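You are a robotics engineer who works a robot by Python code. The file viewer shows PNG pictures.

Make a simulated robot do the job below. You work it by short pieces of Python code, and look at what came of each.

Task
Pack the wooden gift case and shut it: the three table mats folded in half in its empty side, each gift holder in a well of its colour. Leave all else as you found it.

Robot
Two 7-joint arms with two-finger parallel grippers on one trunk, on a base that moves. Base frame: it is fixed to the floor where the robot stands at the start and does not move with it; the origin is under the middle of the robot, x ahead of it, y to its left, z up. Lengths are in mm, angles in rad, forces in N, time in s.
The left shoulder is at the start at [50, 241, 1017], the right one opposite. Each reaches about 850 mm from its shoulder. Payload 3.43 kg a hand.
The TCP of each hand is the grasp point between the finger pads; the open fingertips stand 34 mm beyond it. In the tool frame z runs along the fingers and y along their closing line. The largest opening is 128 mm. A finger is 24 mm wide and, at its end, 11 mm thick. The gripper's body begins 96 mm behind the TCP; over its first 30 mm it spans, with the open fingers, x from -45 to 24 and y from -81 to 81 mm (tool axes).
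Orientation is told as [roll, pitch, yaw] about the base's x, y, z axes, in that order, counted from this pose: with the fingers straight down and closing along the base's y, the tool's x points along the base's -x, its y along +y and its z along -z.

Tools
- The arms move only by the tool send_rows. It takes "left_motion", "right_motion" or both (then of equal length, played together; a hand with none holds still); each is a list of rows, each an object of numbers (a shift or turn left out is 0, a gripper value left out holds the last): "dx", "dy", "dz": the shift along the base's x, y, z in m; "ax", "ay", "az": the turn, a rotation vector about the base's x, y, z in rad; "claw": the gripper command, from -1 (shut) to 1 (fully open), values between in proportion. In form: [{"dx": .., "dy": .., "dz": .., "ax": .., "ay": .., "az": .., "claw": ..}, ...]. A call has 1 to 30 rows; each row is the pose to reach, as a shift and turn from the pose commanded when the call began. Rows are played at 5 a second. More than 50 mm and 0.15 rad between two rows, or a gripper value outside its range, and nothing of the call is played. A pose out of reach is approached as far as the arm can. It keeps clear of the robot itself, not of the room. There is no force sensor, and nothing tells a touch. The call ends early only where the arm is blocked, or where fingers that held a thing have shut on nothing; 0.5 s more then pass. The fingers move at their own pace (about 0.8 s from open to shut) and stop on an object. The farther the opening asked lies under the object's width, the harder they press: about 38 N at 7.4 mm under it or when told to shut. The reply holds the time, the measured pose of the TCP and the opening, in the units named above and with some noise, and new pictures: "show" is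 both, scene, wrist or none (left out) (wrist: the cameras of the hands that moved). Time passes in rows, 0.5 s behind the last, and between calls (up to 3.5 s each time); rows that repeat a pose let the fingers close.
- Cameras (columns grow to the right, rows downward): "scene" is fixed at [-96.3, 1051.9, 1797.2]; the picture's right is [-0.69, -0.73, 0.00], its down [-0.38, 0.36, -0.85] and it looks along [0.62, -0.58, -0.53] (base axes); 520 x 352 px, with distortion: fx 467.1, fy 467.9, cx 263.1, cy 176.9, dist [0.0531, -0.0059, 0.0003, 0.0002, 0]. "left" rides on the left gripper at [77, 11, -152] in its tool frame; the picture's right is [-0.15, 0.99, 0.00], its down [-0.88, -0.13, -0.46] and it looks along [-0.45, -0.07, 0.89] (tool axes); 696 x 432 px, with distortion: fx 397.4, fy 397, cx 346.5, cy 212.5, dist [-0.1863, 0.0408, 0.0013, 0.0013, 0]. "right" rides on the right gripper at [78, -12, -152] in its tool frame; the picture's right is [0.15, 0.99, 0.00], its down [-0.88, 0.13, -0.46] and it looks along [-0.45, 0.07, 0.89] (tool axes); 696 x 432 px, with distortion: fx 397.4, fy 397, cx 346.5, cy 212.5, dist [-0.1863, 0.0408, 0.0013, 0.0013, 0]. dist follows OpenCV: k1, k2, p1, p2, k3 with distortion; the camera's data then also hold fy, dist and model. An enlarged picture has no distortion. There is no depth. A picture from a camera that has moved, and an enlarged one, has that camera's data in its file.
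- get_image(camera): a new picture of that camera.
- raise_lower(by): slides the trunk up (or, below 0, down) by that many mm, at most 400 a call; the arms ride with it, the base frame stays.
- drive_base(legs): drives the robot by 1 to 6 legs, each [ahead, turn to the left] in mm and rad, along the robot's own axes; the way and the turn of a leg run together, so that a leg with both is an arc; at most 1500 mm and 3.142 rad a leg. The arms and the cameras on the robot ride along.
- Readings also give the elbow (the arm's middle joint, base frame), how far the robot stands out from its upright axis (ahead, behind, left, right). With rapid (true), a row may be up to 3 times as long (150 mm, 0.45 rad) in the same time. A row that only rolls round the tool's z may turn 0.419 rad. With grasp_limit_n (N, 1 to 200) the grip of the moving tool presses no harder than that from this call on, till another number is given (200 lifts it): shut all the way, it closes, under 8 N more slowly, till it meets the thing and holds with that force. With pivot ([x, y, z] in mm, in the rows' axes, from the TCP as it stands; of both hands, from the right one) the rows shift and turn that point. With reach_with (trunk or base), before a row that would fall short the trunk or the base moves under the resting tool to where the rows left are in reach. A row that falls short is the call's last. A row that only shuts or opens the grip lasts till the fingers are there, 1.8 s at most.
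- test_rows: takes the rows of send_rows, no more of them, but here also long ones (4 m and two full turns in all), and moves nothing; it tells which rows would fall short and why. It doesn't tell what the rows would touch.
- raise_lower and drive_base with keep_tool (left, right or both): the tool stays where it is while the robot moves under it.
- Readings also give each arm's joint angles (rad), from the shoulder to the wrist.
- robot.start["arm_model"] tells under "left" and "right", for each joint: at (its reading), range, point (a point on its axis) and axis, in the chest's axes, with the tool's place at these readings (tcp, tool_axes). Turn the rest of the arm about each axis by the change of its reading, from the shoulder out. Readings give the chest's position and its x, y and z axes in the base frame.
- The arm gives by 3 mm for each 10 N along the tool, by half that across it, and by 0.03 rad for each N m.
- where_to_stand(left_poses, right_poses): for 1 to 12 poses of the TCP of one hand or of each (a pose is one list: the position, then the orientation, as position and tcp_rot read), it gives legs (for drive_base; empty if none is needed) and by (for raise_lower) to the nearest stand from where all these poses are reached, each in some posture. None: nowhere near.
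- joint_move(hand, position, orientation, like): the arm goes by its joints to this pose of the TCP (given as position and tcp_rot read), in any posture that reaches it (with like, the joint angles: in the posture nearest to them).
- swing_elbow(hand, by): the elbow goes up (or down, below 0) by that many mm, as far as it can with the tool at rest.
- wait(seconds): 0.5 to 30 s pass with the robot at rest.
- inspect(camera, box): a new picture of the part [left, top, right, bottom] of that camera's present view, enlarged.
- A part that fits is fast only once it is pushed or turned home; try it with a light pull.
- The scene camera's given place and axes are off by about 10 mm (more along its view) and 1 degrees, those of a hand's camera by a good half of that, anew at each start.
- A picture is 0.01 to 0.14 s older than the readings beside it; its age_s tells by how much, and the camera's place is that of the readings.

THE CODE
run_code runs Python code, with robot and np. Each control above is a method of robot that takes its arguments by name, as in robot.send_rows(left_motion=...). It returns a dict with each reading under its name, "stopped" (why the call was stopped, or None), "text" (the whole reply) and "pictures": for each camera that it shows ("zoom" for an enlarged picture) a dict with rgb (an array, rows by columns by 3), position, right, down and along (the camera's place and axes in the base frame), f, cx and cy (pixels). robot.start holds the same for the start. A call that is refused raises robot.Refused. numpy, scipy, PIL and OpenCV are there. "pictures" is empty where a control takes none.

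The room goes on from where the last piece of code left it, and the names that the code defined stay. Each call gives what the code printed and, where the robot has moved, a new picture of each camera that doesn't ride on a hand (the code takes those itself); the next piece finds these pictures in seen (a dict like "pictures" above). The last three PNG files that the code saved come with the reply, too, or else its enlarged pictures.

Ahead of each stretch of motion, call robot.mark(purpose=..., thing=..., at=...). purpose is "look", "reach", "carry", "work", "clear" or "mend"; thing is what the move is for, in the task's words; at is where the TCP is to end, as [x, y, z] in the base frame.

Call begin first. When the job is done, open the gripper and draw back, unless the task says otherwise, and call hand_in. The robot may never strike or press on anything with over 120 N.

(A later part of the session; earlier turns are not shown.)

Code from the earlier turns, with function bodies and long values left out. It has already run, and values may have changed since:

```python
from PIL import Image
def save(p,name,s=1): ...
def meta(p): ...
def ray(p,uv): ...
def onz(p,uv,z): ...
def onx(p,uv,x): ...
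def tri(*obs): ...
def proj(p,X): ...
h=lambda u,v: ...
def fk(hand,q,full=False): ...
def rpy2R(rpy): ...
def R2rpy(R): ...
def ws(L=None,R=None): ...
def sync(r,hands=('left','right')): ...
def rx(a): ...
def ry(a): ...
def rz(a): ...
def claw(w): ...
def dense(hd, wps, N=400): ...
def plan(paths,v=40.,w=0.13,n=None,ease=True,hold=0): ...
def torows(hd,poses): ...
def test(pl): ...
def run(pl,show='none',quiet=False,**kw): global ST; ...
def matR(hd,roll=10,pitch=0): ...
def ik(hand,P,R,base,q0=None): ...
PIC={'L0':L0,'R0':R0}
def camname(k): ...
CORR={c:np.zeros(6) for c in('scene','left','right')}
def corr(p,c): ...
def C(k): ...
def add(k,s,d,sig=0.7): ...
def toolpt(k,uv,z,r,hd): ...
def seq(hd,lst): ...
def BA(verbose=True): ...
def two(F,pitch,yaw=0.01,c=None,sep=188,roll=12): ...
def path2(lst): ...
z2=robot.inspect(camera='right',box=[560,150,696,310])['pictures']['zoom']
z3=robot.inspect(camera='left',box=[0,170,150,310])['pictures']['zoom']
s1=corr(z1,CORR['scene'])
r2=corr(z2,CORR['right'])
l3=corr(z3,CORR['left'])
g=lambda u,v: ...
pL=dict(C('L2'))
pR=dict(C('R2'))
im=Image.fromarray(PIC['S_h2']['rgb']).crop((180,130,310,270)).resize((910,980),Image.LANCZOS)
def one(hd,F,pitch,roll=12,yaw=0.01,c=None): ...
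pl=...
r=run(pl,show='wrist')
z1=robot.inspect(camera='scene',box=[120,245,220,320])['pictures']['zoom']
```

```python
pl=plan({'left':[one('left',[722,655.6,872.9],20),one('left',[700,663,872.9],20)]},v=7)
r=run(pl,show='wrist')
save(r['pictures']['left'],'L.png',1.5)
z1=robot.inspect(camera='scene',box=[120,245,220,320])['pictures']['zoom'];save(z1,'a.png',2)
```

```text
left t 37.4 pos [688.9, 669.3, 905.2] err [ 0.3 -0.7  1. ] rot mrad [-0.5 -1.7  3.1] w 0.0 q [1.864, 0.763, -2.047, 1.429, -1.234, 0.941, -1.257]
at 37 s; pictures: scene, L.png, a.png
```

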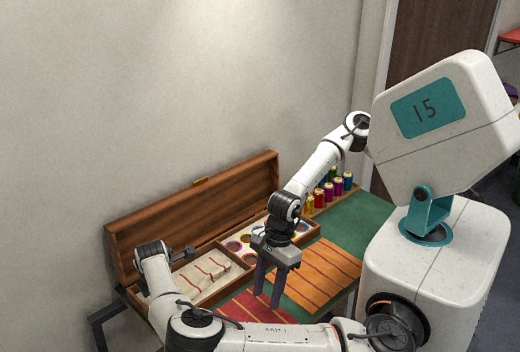

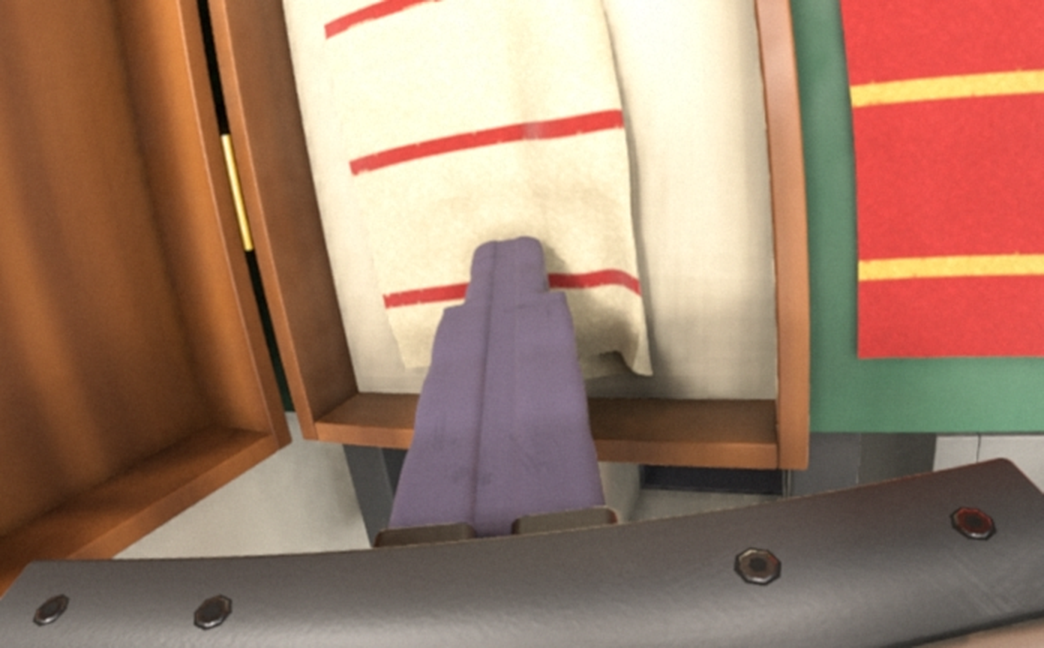

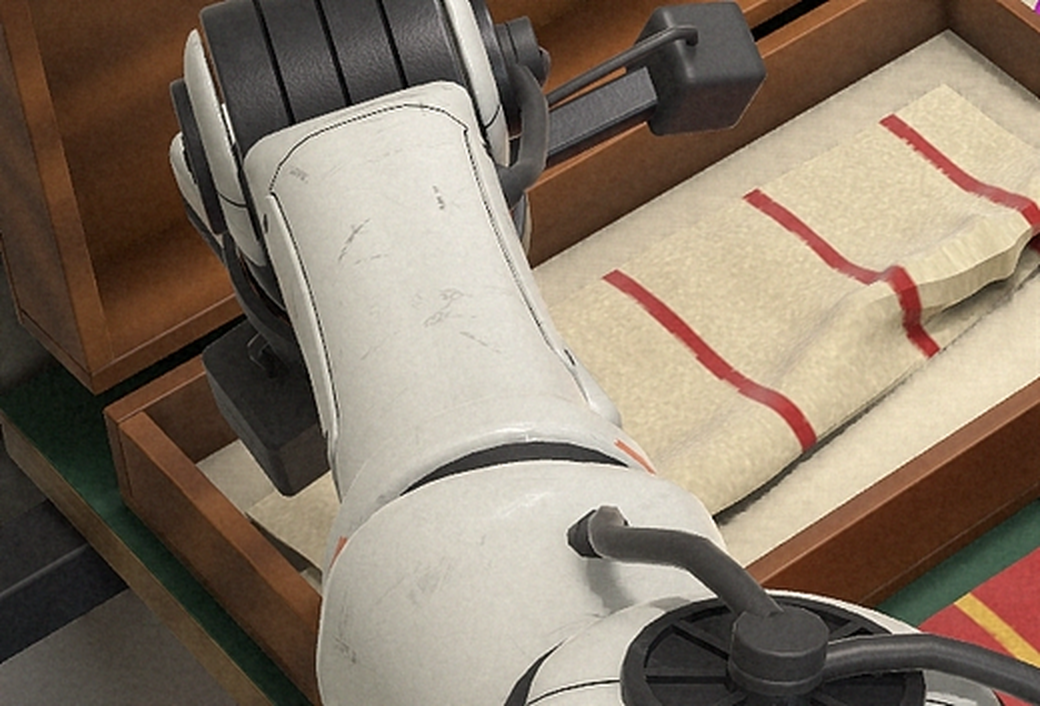

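```python
robot.mark(purpose='reach',thing='red table mat',at=[506,666,897])
w=two([506.3,572.5,900],0,0.005,c=claw(51))['left']
pl=plan({'left':[one('left',[690,663,912],20,c=-1),one('left',[590,662,932],10,c=claw(30)),w]},v=35)
r=run(pl,show='wrist')
z1=robot.inspect(camera='scene',box=[125,268,185,315])['pictures']['zoom'];save(z1,'a.png',2)
z2=robot.inspect(camera='right',box=[560,150,696,310])['pictures']['zoom'];save(z2,'b.png',1.5)
z3=robot.inspect(camera='left',box=[0,170,150,310])['pictures']['zoom'];save(z3,'c.png',1.5)
```

```text
left t 39.7 pos [506.1, 666.1, 933.3] err [ 0.3 -0.4  0. ] rot mrad [ 0.4  0.  -1.8] w 51.5 q [2.122, 1.049, -2.138, 1.883, -1.154, 1.316, -1.079]
at 40 s; pictures: scene, a.png, b.png, c.png
```

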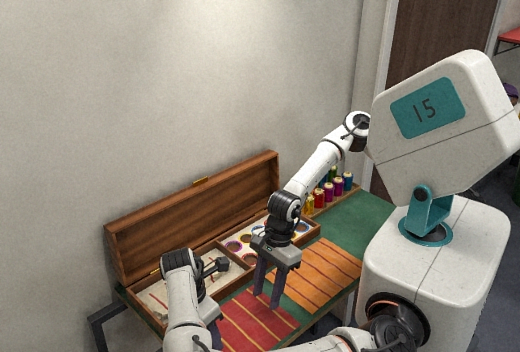

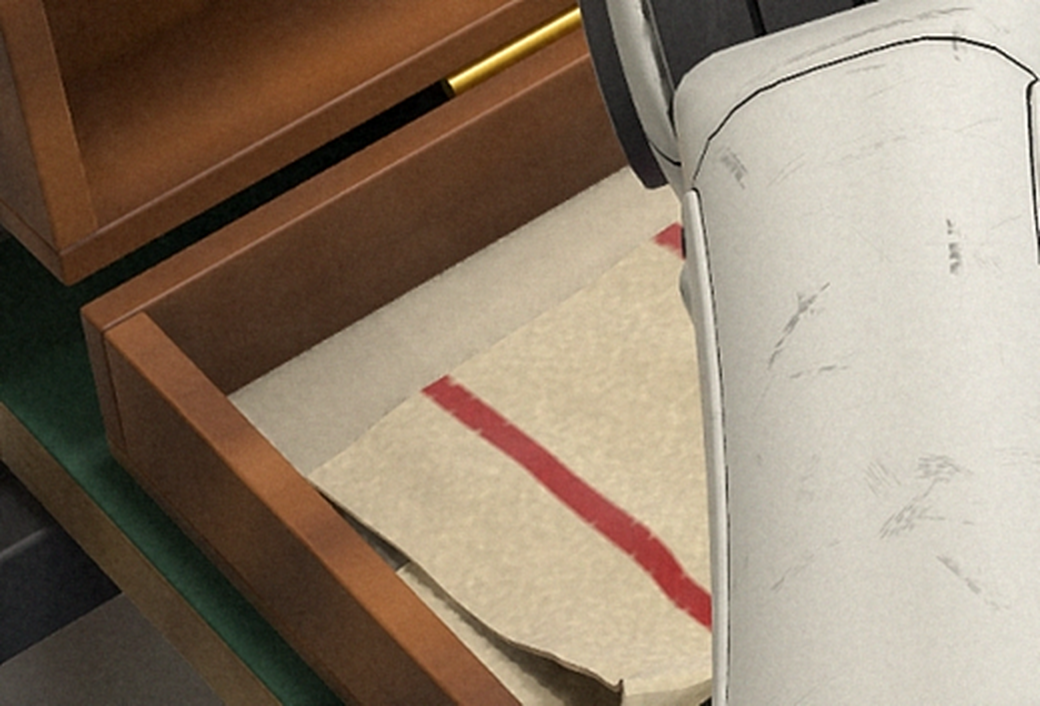

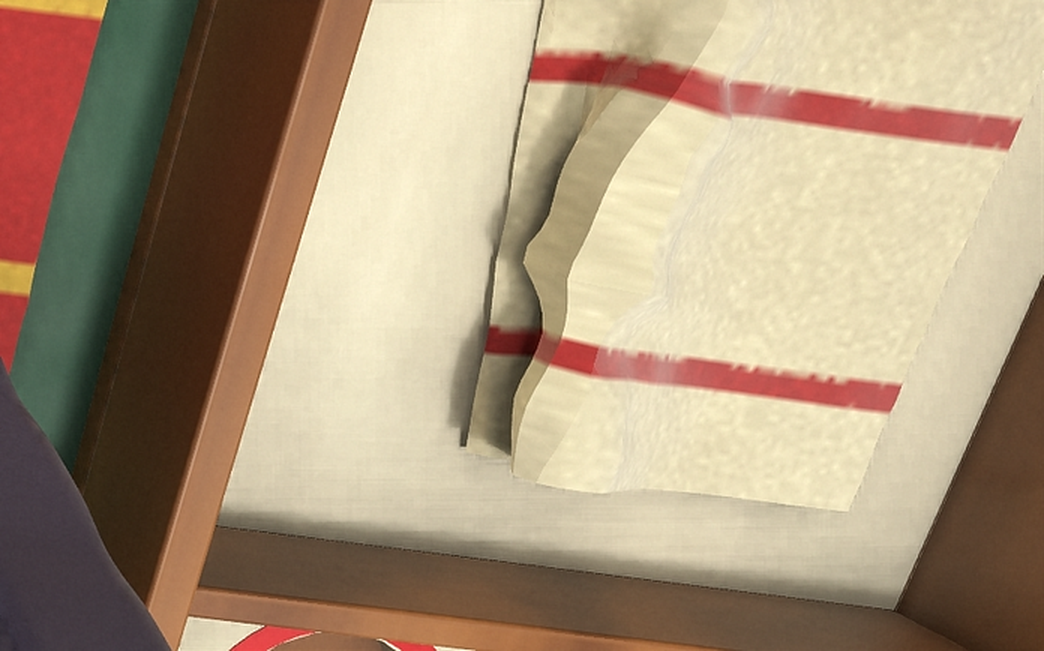

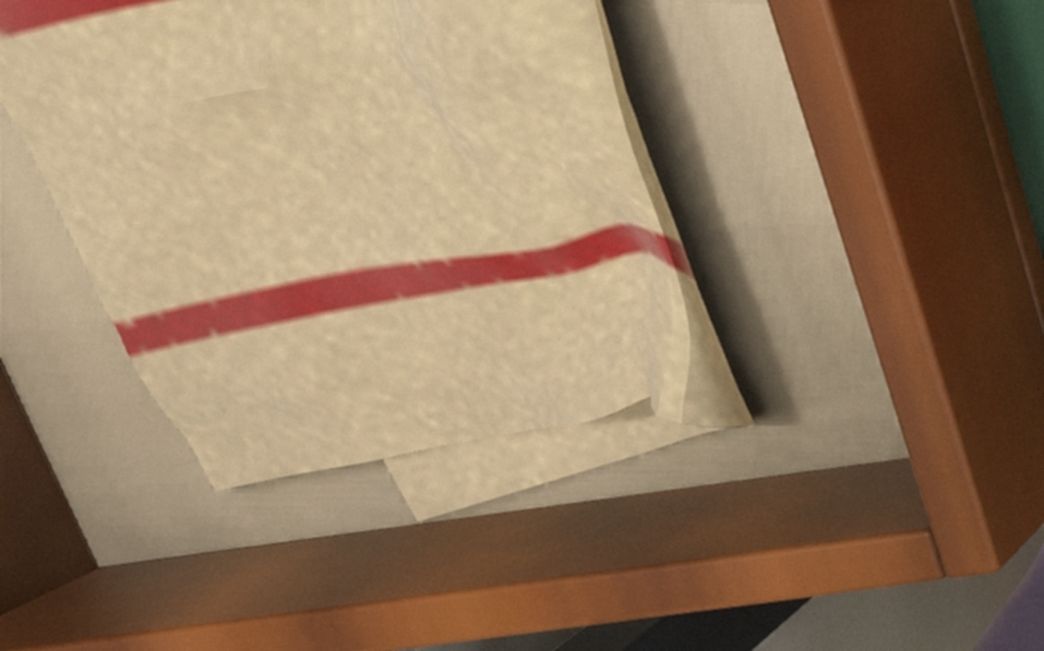

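```python
s1=corr(z1,CORR['scene']);r2=corr(z2,CORR['right']);l3=corr(z3,CORR['left'])
print('top corner',onz(l3,g(218,490),867.7),'bot corner',onz(l3,g(421,521),866.7),onz(l3,g(383,458),866.7))
print('stripe5 end',tri((s1,h(435,383)),(l3,g(122,339))),'edge',onz(l3,g(0,110),867.7))
print('bottom edge trace?',onz(l3,g(230,92),868))
print('fold',onz(l3,g(752,423),871.8),onz(l3,g(650,398),882))
print('right end',onz(r2,g(849,510),868),onz(r2,g(463,446),868))
```

```text
top corner [751.7 699.6 867.7] bot corner [721.5 709.5 866.7] [723.7 698.1 866.7]
stripe5 end (array([753.6, 672.5, 869.9]), [0.3, 0.3]) edge [760.2 635.6 867.7]
bottom edge trace? [723.6 637.8 868. ]
fold [658.3 698.3 871.8] [664.4 689.  882. ]
right end [760.9 449.3 868. ] [682.2 451.3 868. ]
at 40 s; pictures: none, as the robot has not moved
```

```python
robot.mark(purpose='mend',thing='cream table mat',at=[720,672,902])
pl=plan({'left':[one('left',[595,663,930],12,9,c=claw(20)),one('left',[725,664,915],25,4,c=-1),one('left',[757,664,871],25,4,c=-1)]},v=32)
print(len(pl['left']),test(pl))
r=run(pl,show='wrist')
save(r['pictures']['left'],'L.png',1.5)
z1=robot.inspect(camera='scene',box=[120,245,220,320])['pictures']['zoom'];save(z1,'a.png',2)
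```

```text
10 every row is in reach
left t 42.0 pos [743.4, 665.6, 903.6] err [ 0.8 -0.6  1.9] rot mrad [ 2.2 -0.8 -3.2] w 0.0 q [1.843, 0.6, -2.072, 1.299, -1.382, 0.883, -1.133]
at 42 s; pictures: scene, L.png, a.png
```

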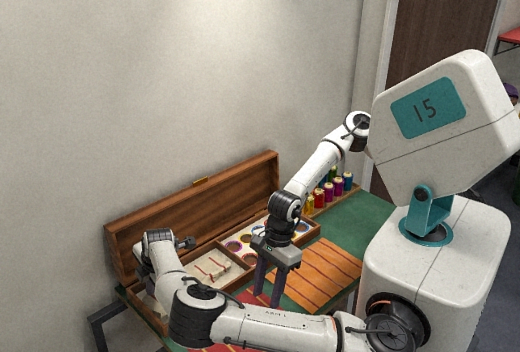

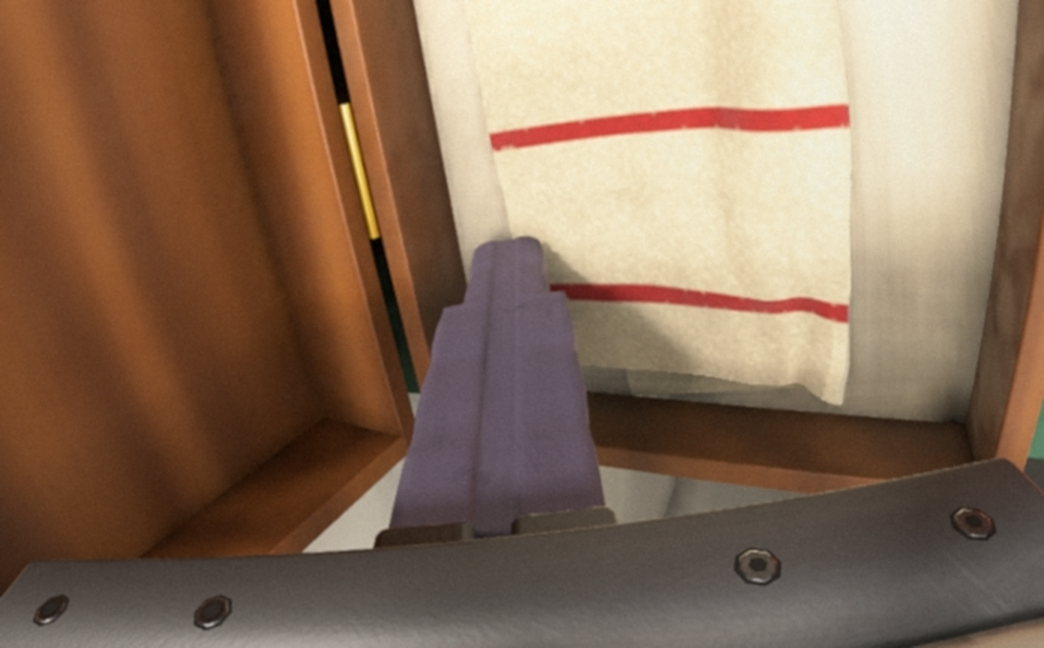

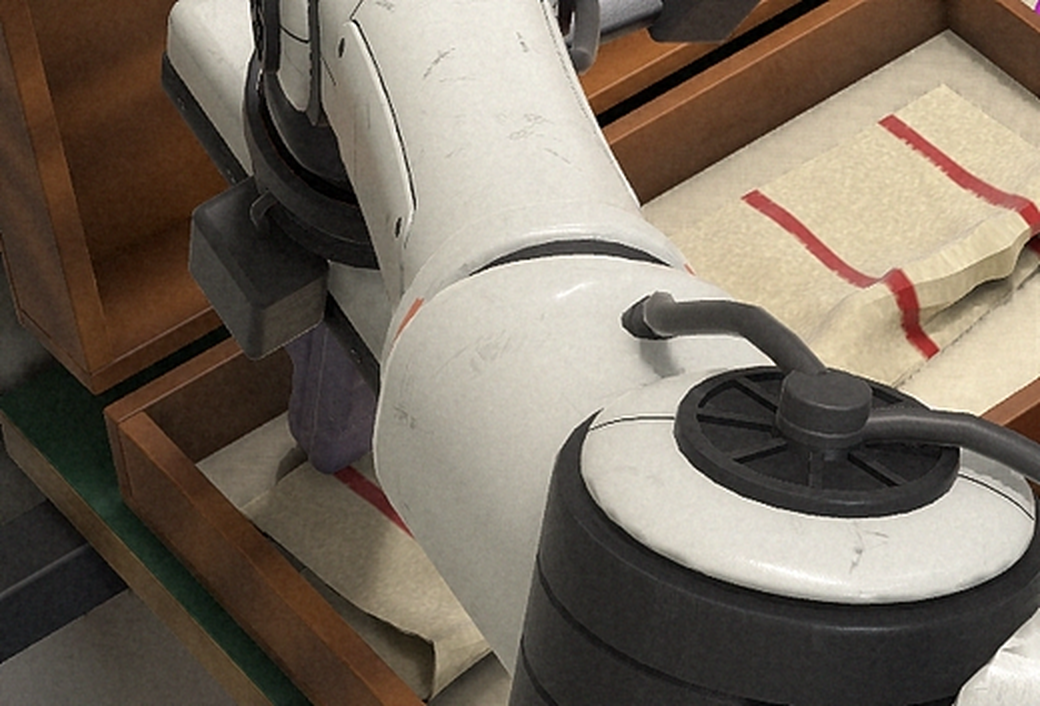

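```python
pl=plan({'left':[one('left',[755,664.3,871.7],25,4),one('left',[735,666,871.7],25,4)]},v=7)
r=run(pl,show='wrist')
save(r['pictures']['left'],'L.png',1.5)
z1=robot.inspect(camera='scene',box=[120,245,220,320])['pictures']['zoom'];save(z1,'a.png',2)
z2=robot.inspect(camera='left',box=[330,120,630,310])['pictures']['zoom'];save(z2,'b.png',1.5)
```

```text
left t 43.4 pos [720.9, 667.5, 903.6] err [ 0.3 -0.7  1.2] rot mrad [ 4.2 -2.8 -1.1] w 0.0 q [1.88, 0.667, -2.096, 1.422, -1.431, 0.869, -1.066]
at 43 s; pictures: scene, L.png, a.png, b.png
```

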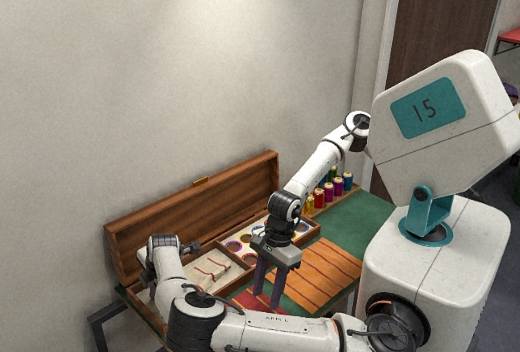

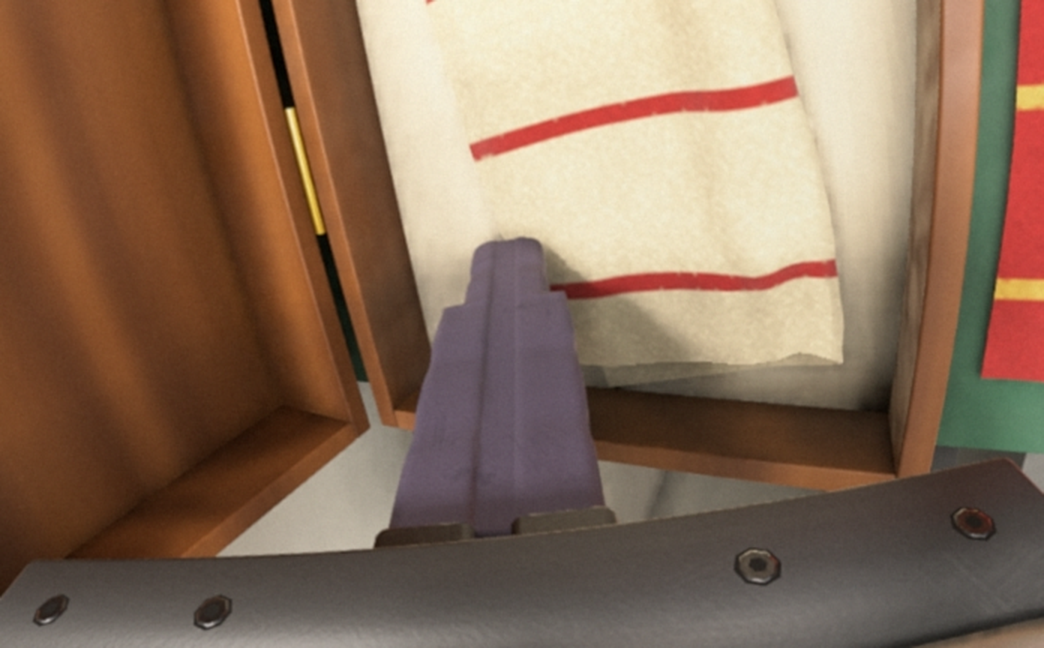

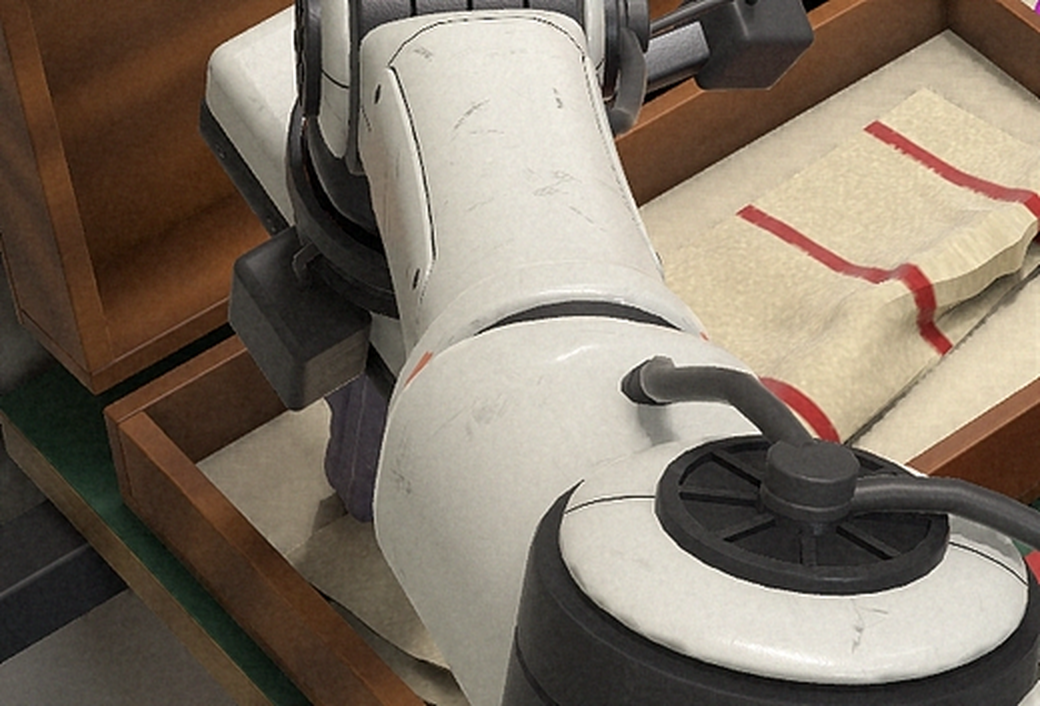

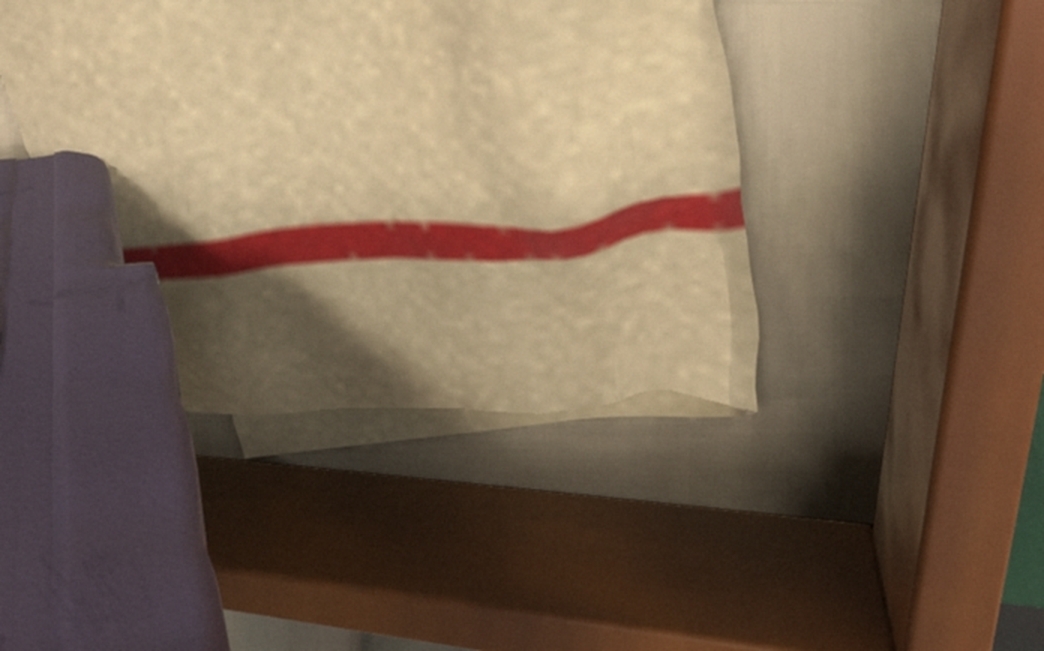

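```python
l3=corr(z2,CORR['left']);s1=corr(z1,CORR['scene']);lw=corr(r['pictures']['left'],CORR['left'])
print('bot corner',onz(l3,g(245,457),866.7),onz(l3,g(233,414),866.7))
print('top corner',onz(s1,h(283,556),868))
print('fold',onz(l3,g(757,411),876))
print('stripe ends',onz(lw,g(474,153),868),onz(s1,h(745,211),868),onz(s1,h(872,125),868),onz(s1,h(925,88),868))
z2=robot.inspect(camera='right',box=[560,0,696,310])['pictures']['zoom'];save(z2,'b.png',1.5)
z3=robot.inspect(camera='right',box=[560,150,696,310])['pictures']['zoom'];save(z3,'c.png',1.5)
```

```text
bot corner [708.7 708.7 866.7] [710.1 700.7 866.7]
top corner [730.9 699.9 868. ]
fold [636.7 687.8 876. ]
stripe ends [745.1 627.7 868. ] [755.6 527.9 868. ] [760.  477.2 868. ] [762.3 455.  868. ]
at 43 s; pictures: b.png, c.png
```

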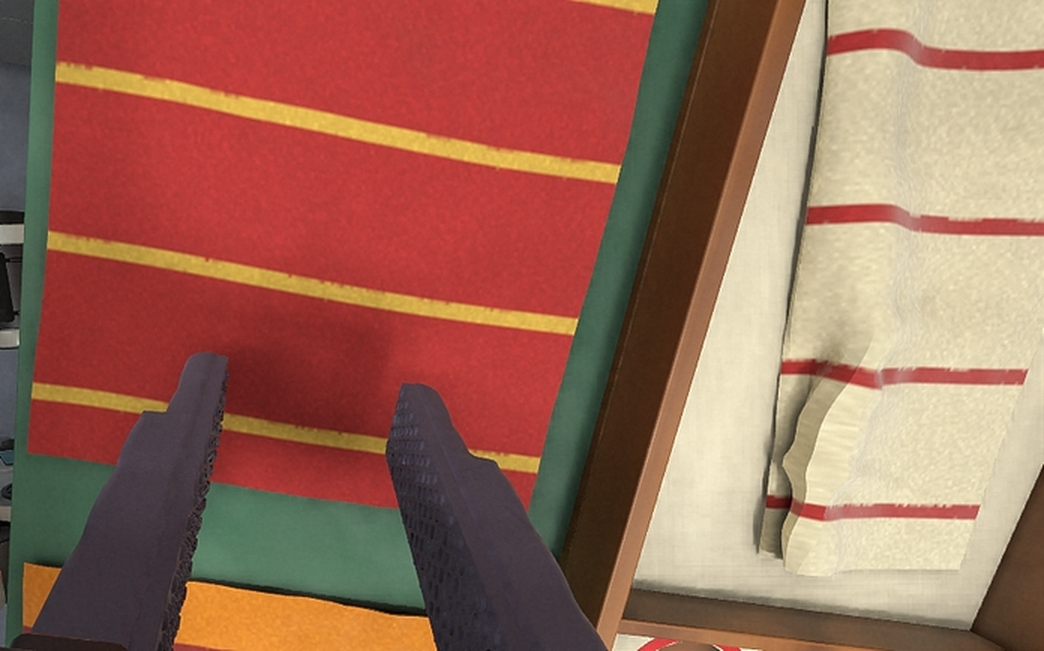

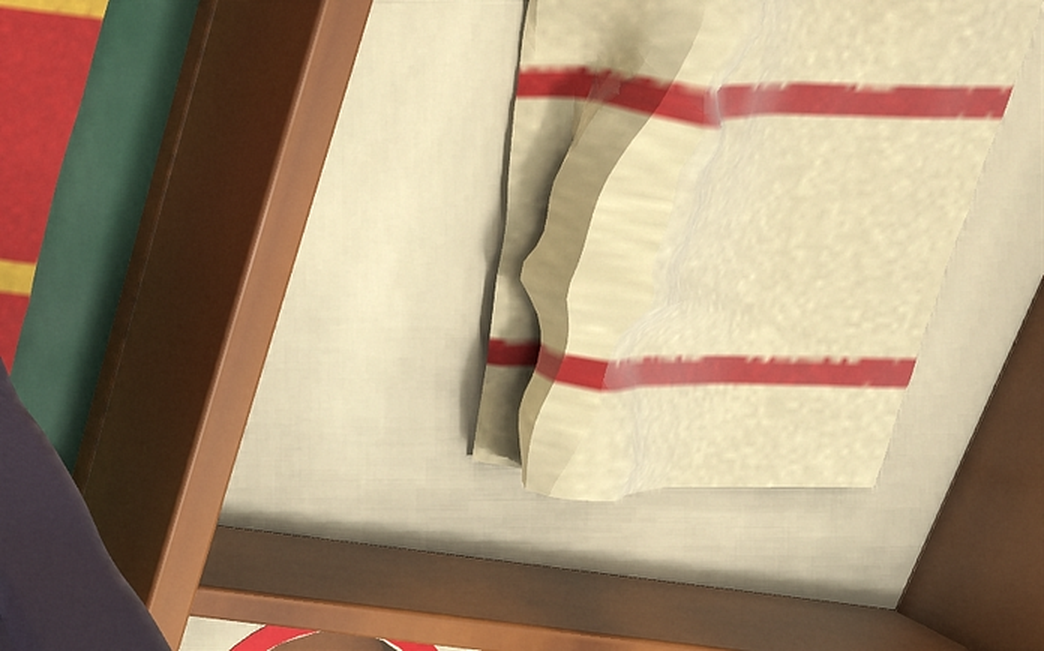

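```python
pl=plan({'left':[one('left',[713,667,871.9],25,4)]},v=7)
r=run(pl,show='wrist')
save(r['pictures']['left'],'L.png',1.5)
z1=robot.inspect(camera='scene',box=[135,255,235,330])['pictures']['zoom'];save(z1,'a.png',2)
z2=robot.inspect(camera='left',box=[330,120,630,310])['pictures']['zoom'];save(z2,'b.png',1.5)
```

```text
left t 44.6 pos [698.4, 668.8, 903.6] err [-0.2 -0.4  1. ] rot mrad [ 4.2 -2.8 -3.1] w 0.0 q [1.925, 0.724, -2.136, 1.534, -1.468, 0.852, -1.009]
at 45 s; pictures: scene, L.png, a.png, b.png
```

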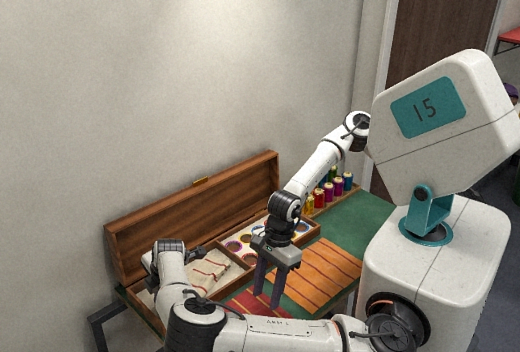

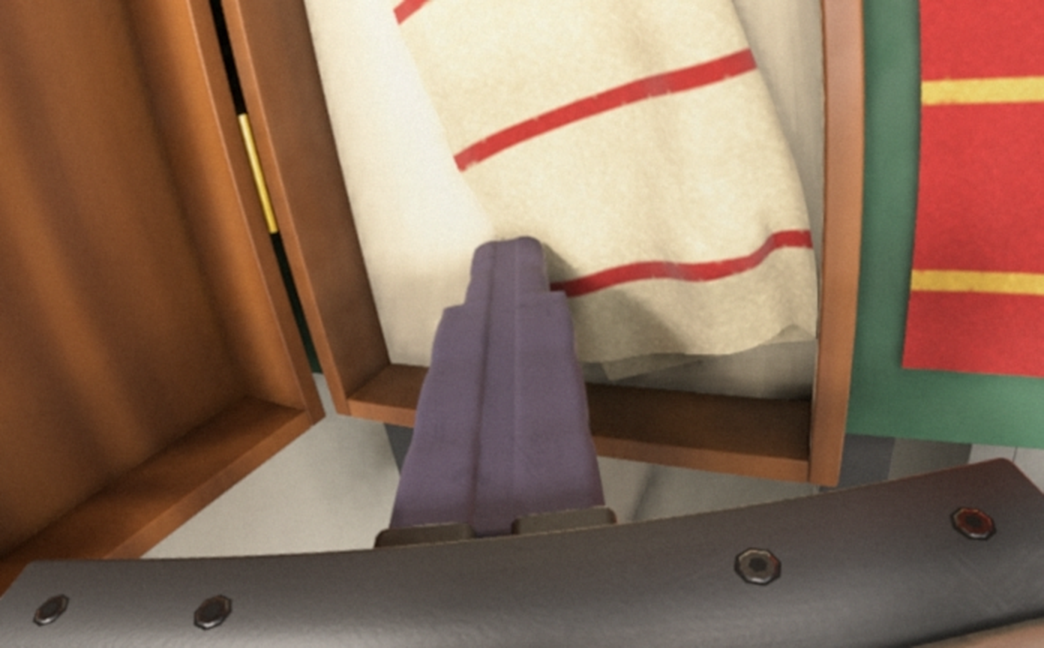

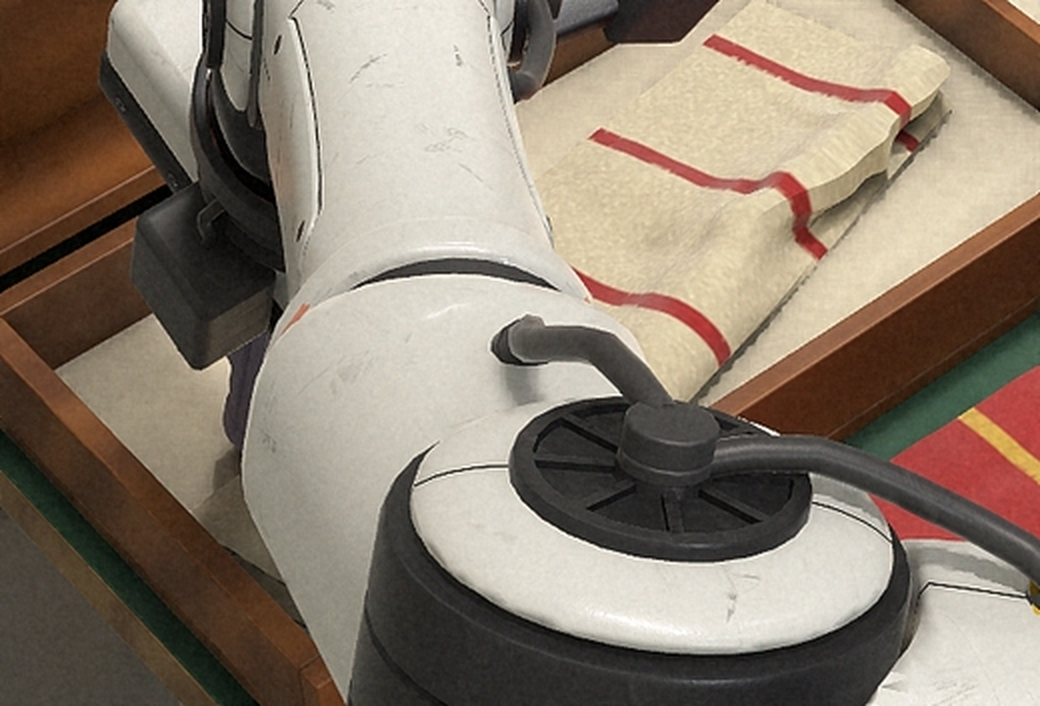

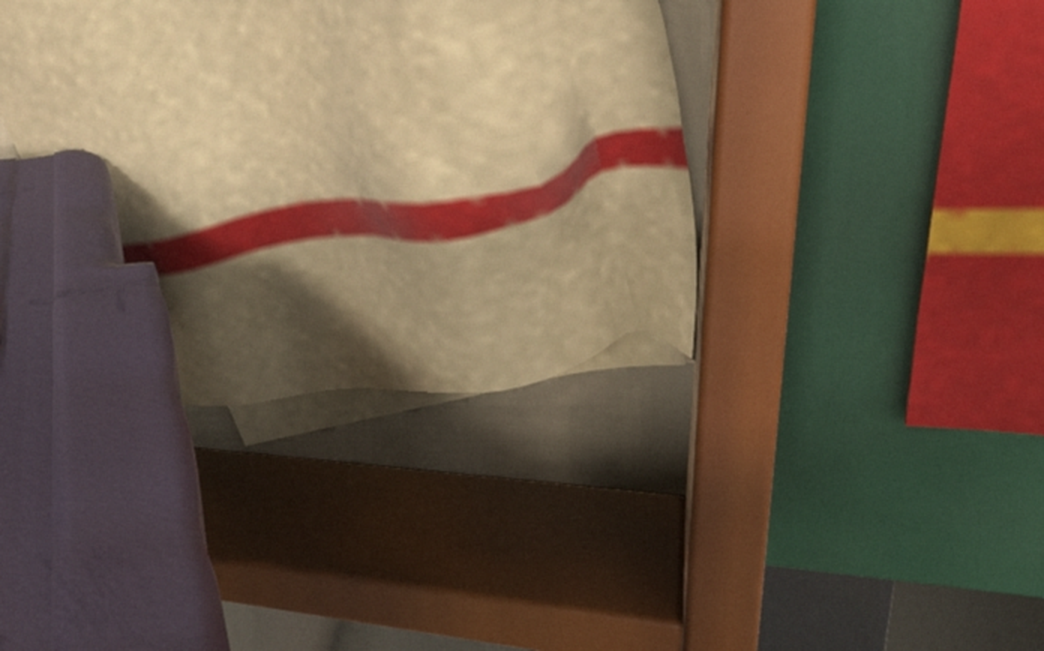

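```python
pl=plan({'left':[one('left',[699,667,871.9],25,4)]},v=7)
r=run(pl,show='wrist')
save(r['pictures']['left'],'L.png',1.5)
z1=robot.inspect(camera='scene',box=[135,255,235,330])['pictures']['zoom'];save(z1,'a.png',2)
z2=robot.inspect(camera='left',box=[330,120,630,310])['pictures']['zoom'];save(z2,'b.png',1.5)
```

```text
left t 45.7 pos [685.0, 668.8, 903.5] err [ 0.4 -0.4  0.9] rot mrad [ 4.2 -2.8 -3.1] w 0.0 q [1.944, 0.761, -2.147, 1.599, -1.497, 0.852, -0.976]
at 46 s; pictures: scene, L.png, a.png, b.png
```

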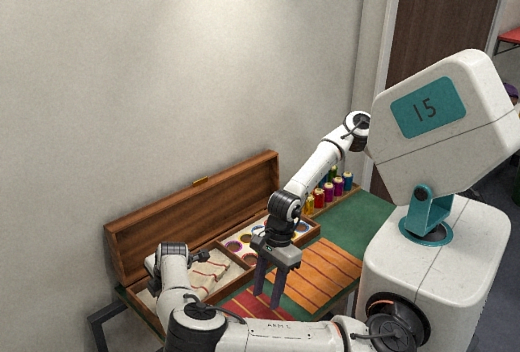

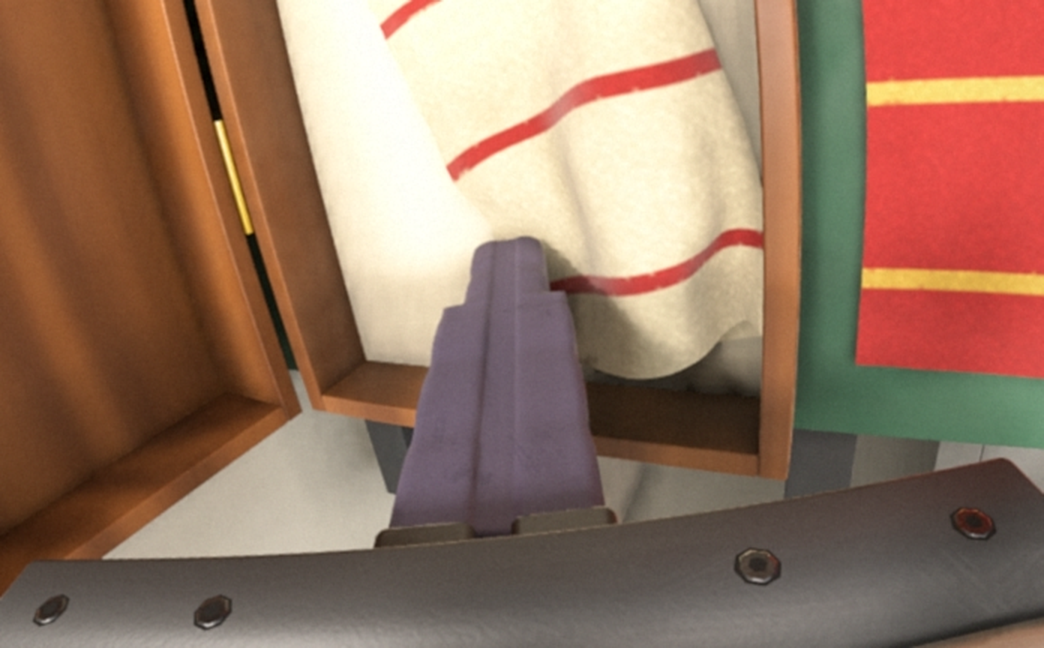

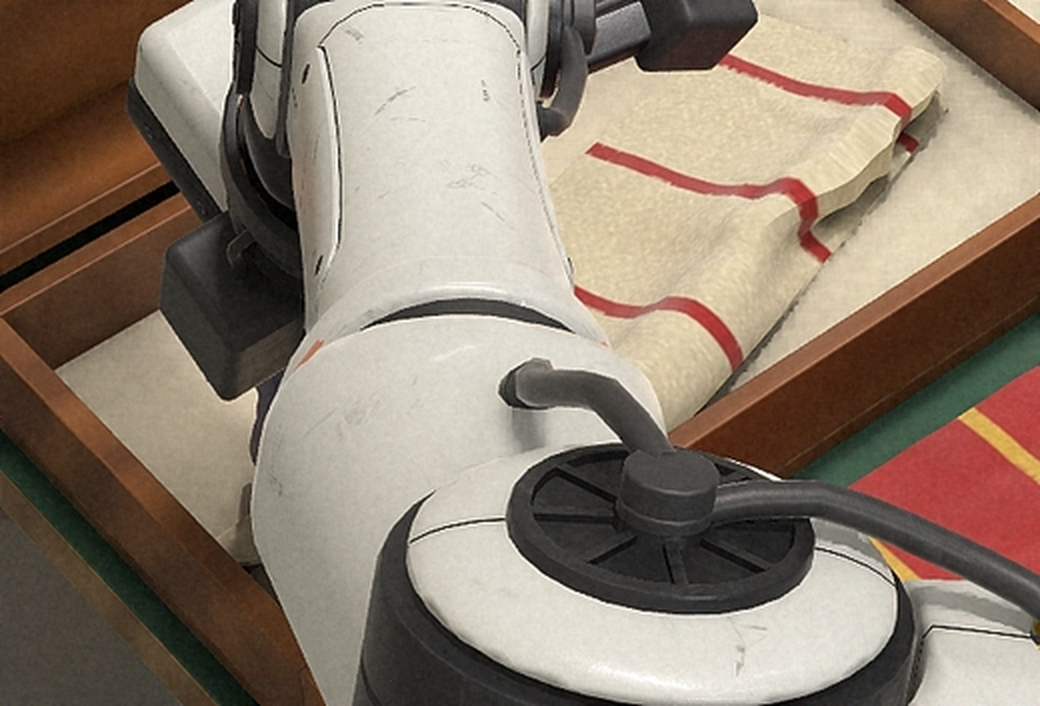

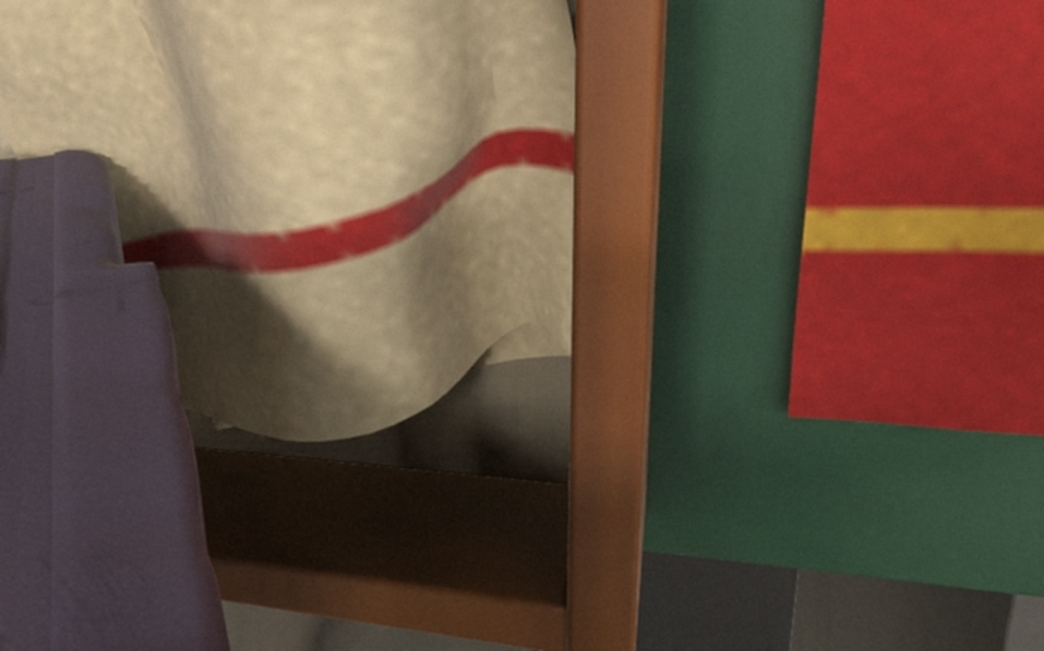

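```python
pl=plan({'left':[one('left',[697,666,890],25,4),one('left',[682,660,890],25,4),one('left',[681,660,872.5],25,4)]},v=14)
r=run(pl)
pl=plan({'left':[one('left',[738,654,872.8],25,4)]},v=12)
r=run(pl,show='wrist')
save(r['pictures']['left'],'L.png',1.5)
z1=robot.inspect(camera='scene',box=[125,245,235,330])['pictures']['zoom'];save(z1,'a.png',2)
z2=robot.inspect(camera='left',box=[230,120,530,310])['pictures']['zoom'];save(z2,'b.png',1.5)
```

```text
left t 47.1 pos [666.4, 661.3, 904.0] err [-0.2 -0.9  0.8] rot mrad [ 2.2 -0.8 -1.2] w 0.0 q [1.967, 0.798, -2.154, 1.691, -1.55, 0.862, -0.904]
left t 48.8 pos [723.2, 655.8, 904.0] err [-0.4 -0.4  0.5] rot mrad [ 2.3  1.2 -1.3] w 0.0 q [1.885, 0.639, -2.103, 1.421, -1.428, 0.867, -1.042]
at 49 s; pictures: scene, L.png, a.png, b.png
```

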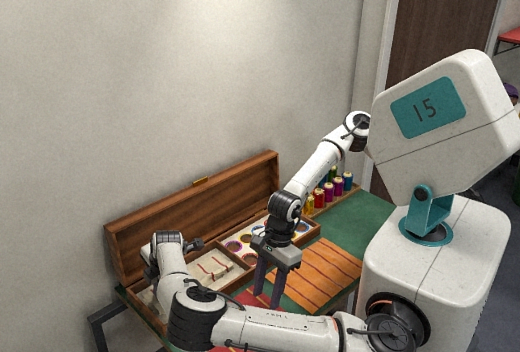

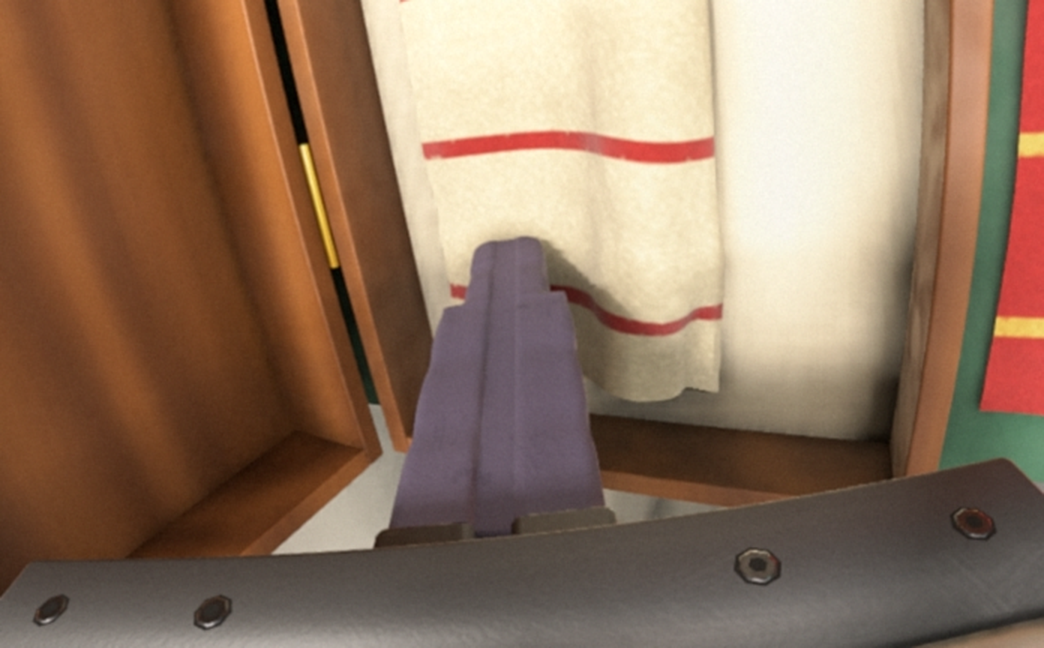

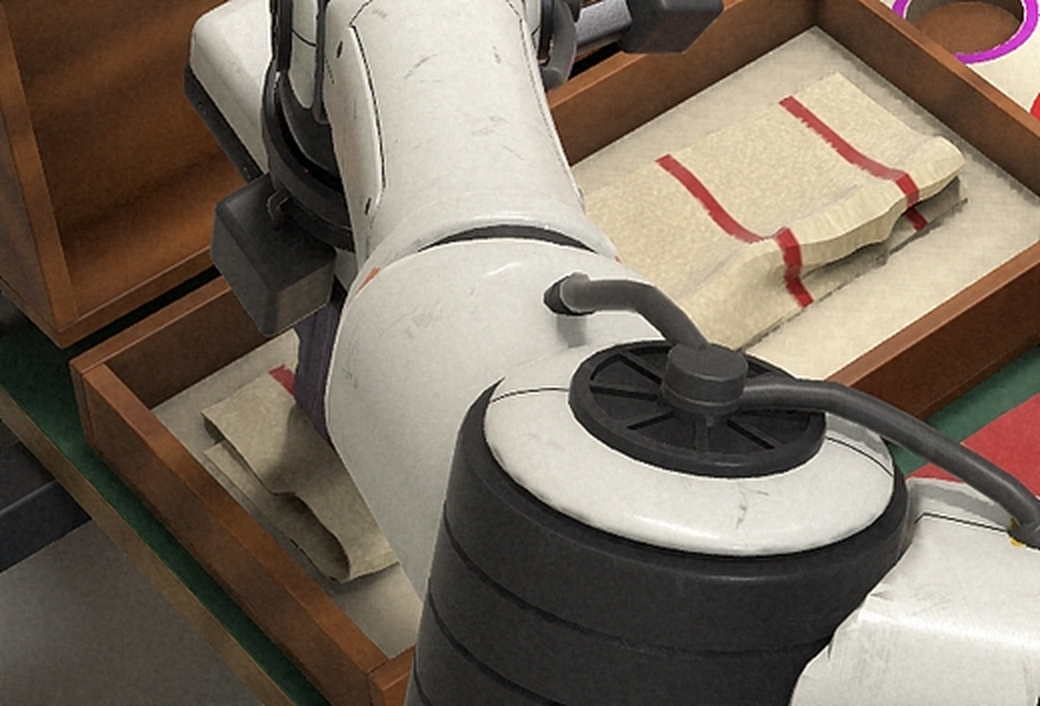

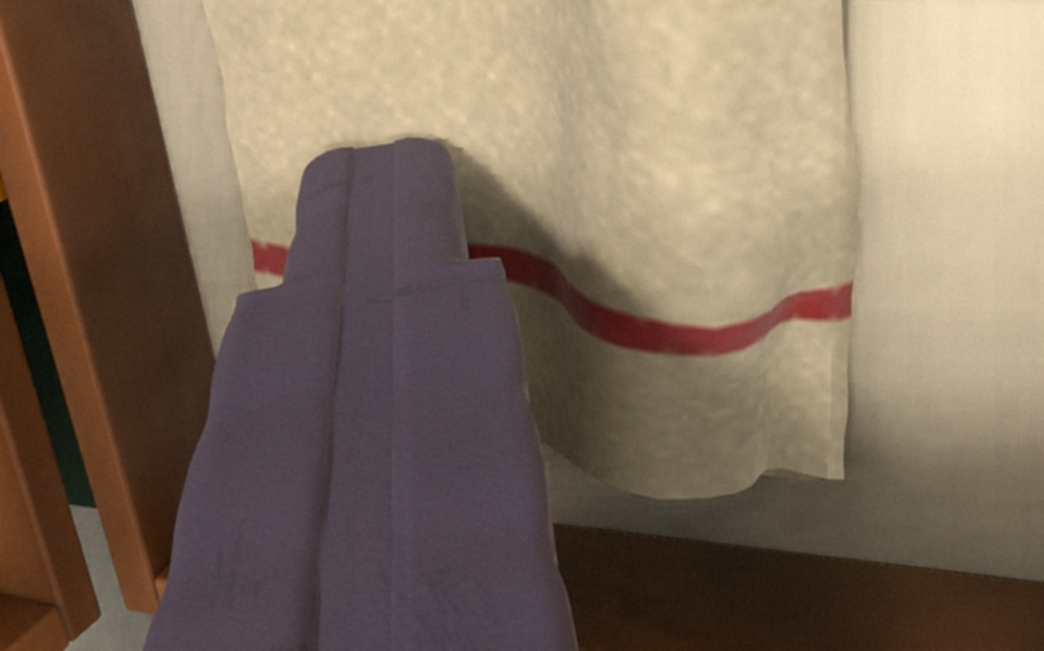

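```python
robot.mark(purpose='reach',thing='red table mat',at=[511,666,897])
w=two([511,572.5,900],0,0.003,c=claw(50))['left']
pl=plan({'left':[one('left',[722,655,912],24,5,c=-1),one('left',[595,660,932],10,10,c=claw(30)),w]},v=35)
r=run(pl)
z1=robot.inspect(camera='scene',box=[125,268,185,315])['pictures']['zoom'];save(z1,'a.png',2)
z3=robot.inspect(camera='left',box=[0,170,150,310])['pictures']['zoom'];save(z3,'c.png',1.5)
```

```text
left t 50.9 pos [510.6, 666.0, 933.2] err [-0.1 -0.5 -0.1] rot mrad [-1.6 -0.   4.2] w 48.2 q [2.112, 1.037, -2.136, 1.866, -1.15, 1.309, -1.084]
at 51 s; pictures: scene, a.png, c.png
```

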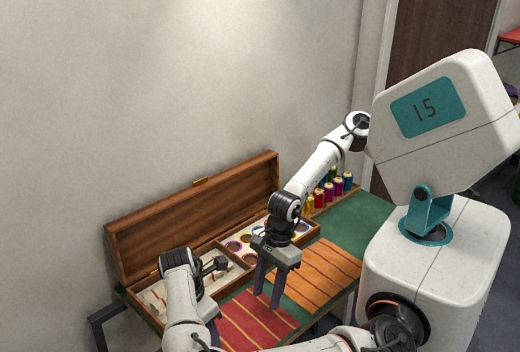

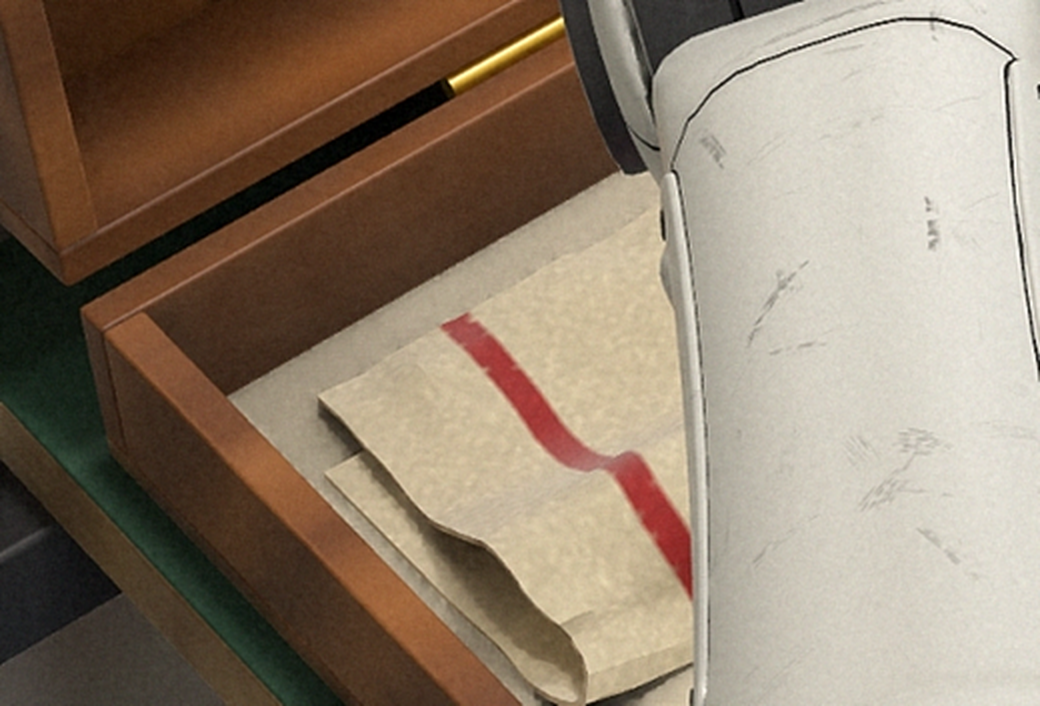

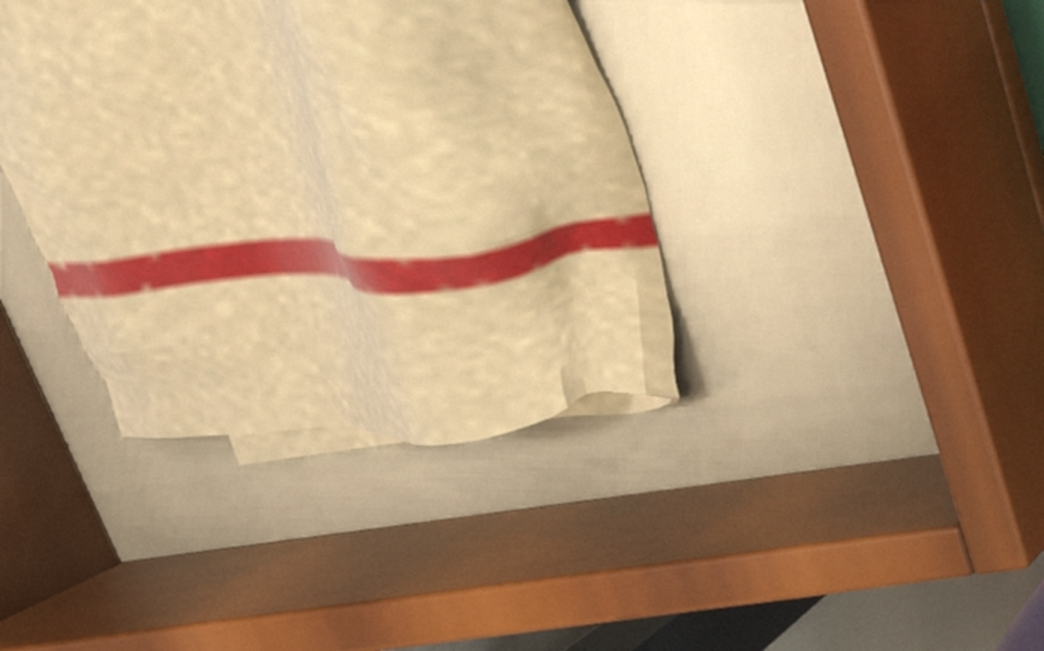

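```python
def pinch(F,yaw,w0):
    pl=plan(path2([two(F,0,yaw)]),v=18)
    e=two(F,0,yaw)
    for hd in pl: pl[hd]+=[(e[hd][0],e[hd][1],c) for c in (claw(w0),claw(w0*.75),claw(w0*.45),-1,-1)]
    return run(pl,show='wrist')
robot.mark(purpose='work',thing='red table mat',at=[511,572,895])
r=pinch([511,572.5,861.0],0.003,50)
PIC['L7']=r['pictures']['left'];PIC['R7']=r['pictures']['right']
save(r['pictures']['left'],'L.png',1.5);save(r['pictures']['right'],'R.png',1.5)
```

```text
left t 54.9 pos [510.9, 665.4, 897.2] err [ 0.2 -1.1  2.9] rot mrad [-5.6 -2.   0.6] w 8.5 q [2.032, 1.037, -2.15, 1.869, -1.204, 1.234, -1.091]
right t 54.9 pos [510.8, 478.2, 896.7] err [-0.5 -0.3  2.4] rot mrad [ 6.6 -1.9  0.4] w 8.0 q [1.936, 0.077, -1.941, 1.724, -1.281, 0.986, 0.175]
at 55 s; pictures: scene, L.png, R.png
```

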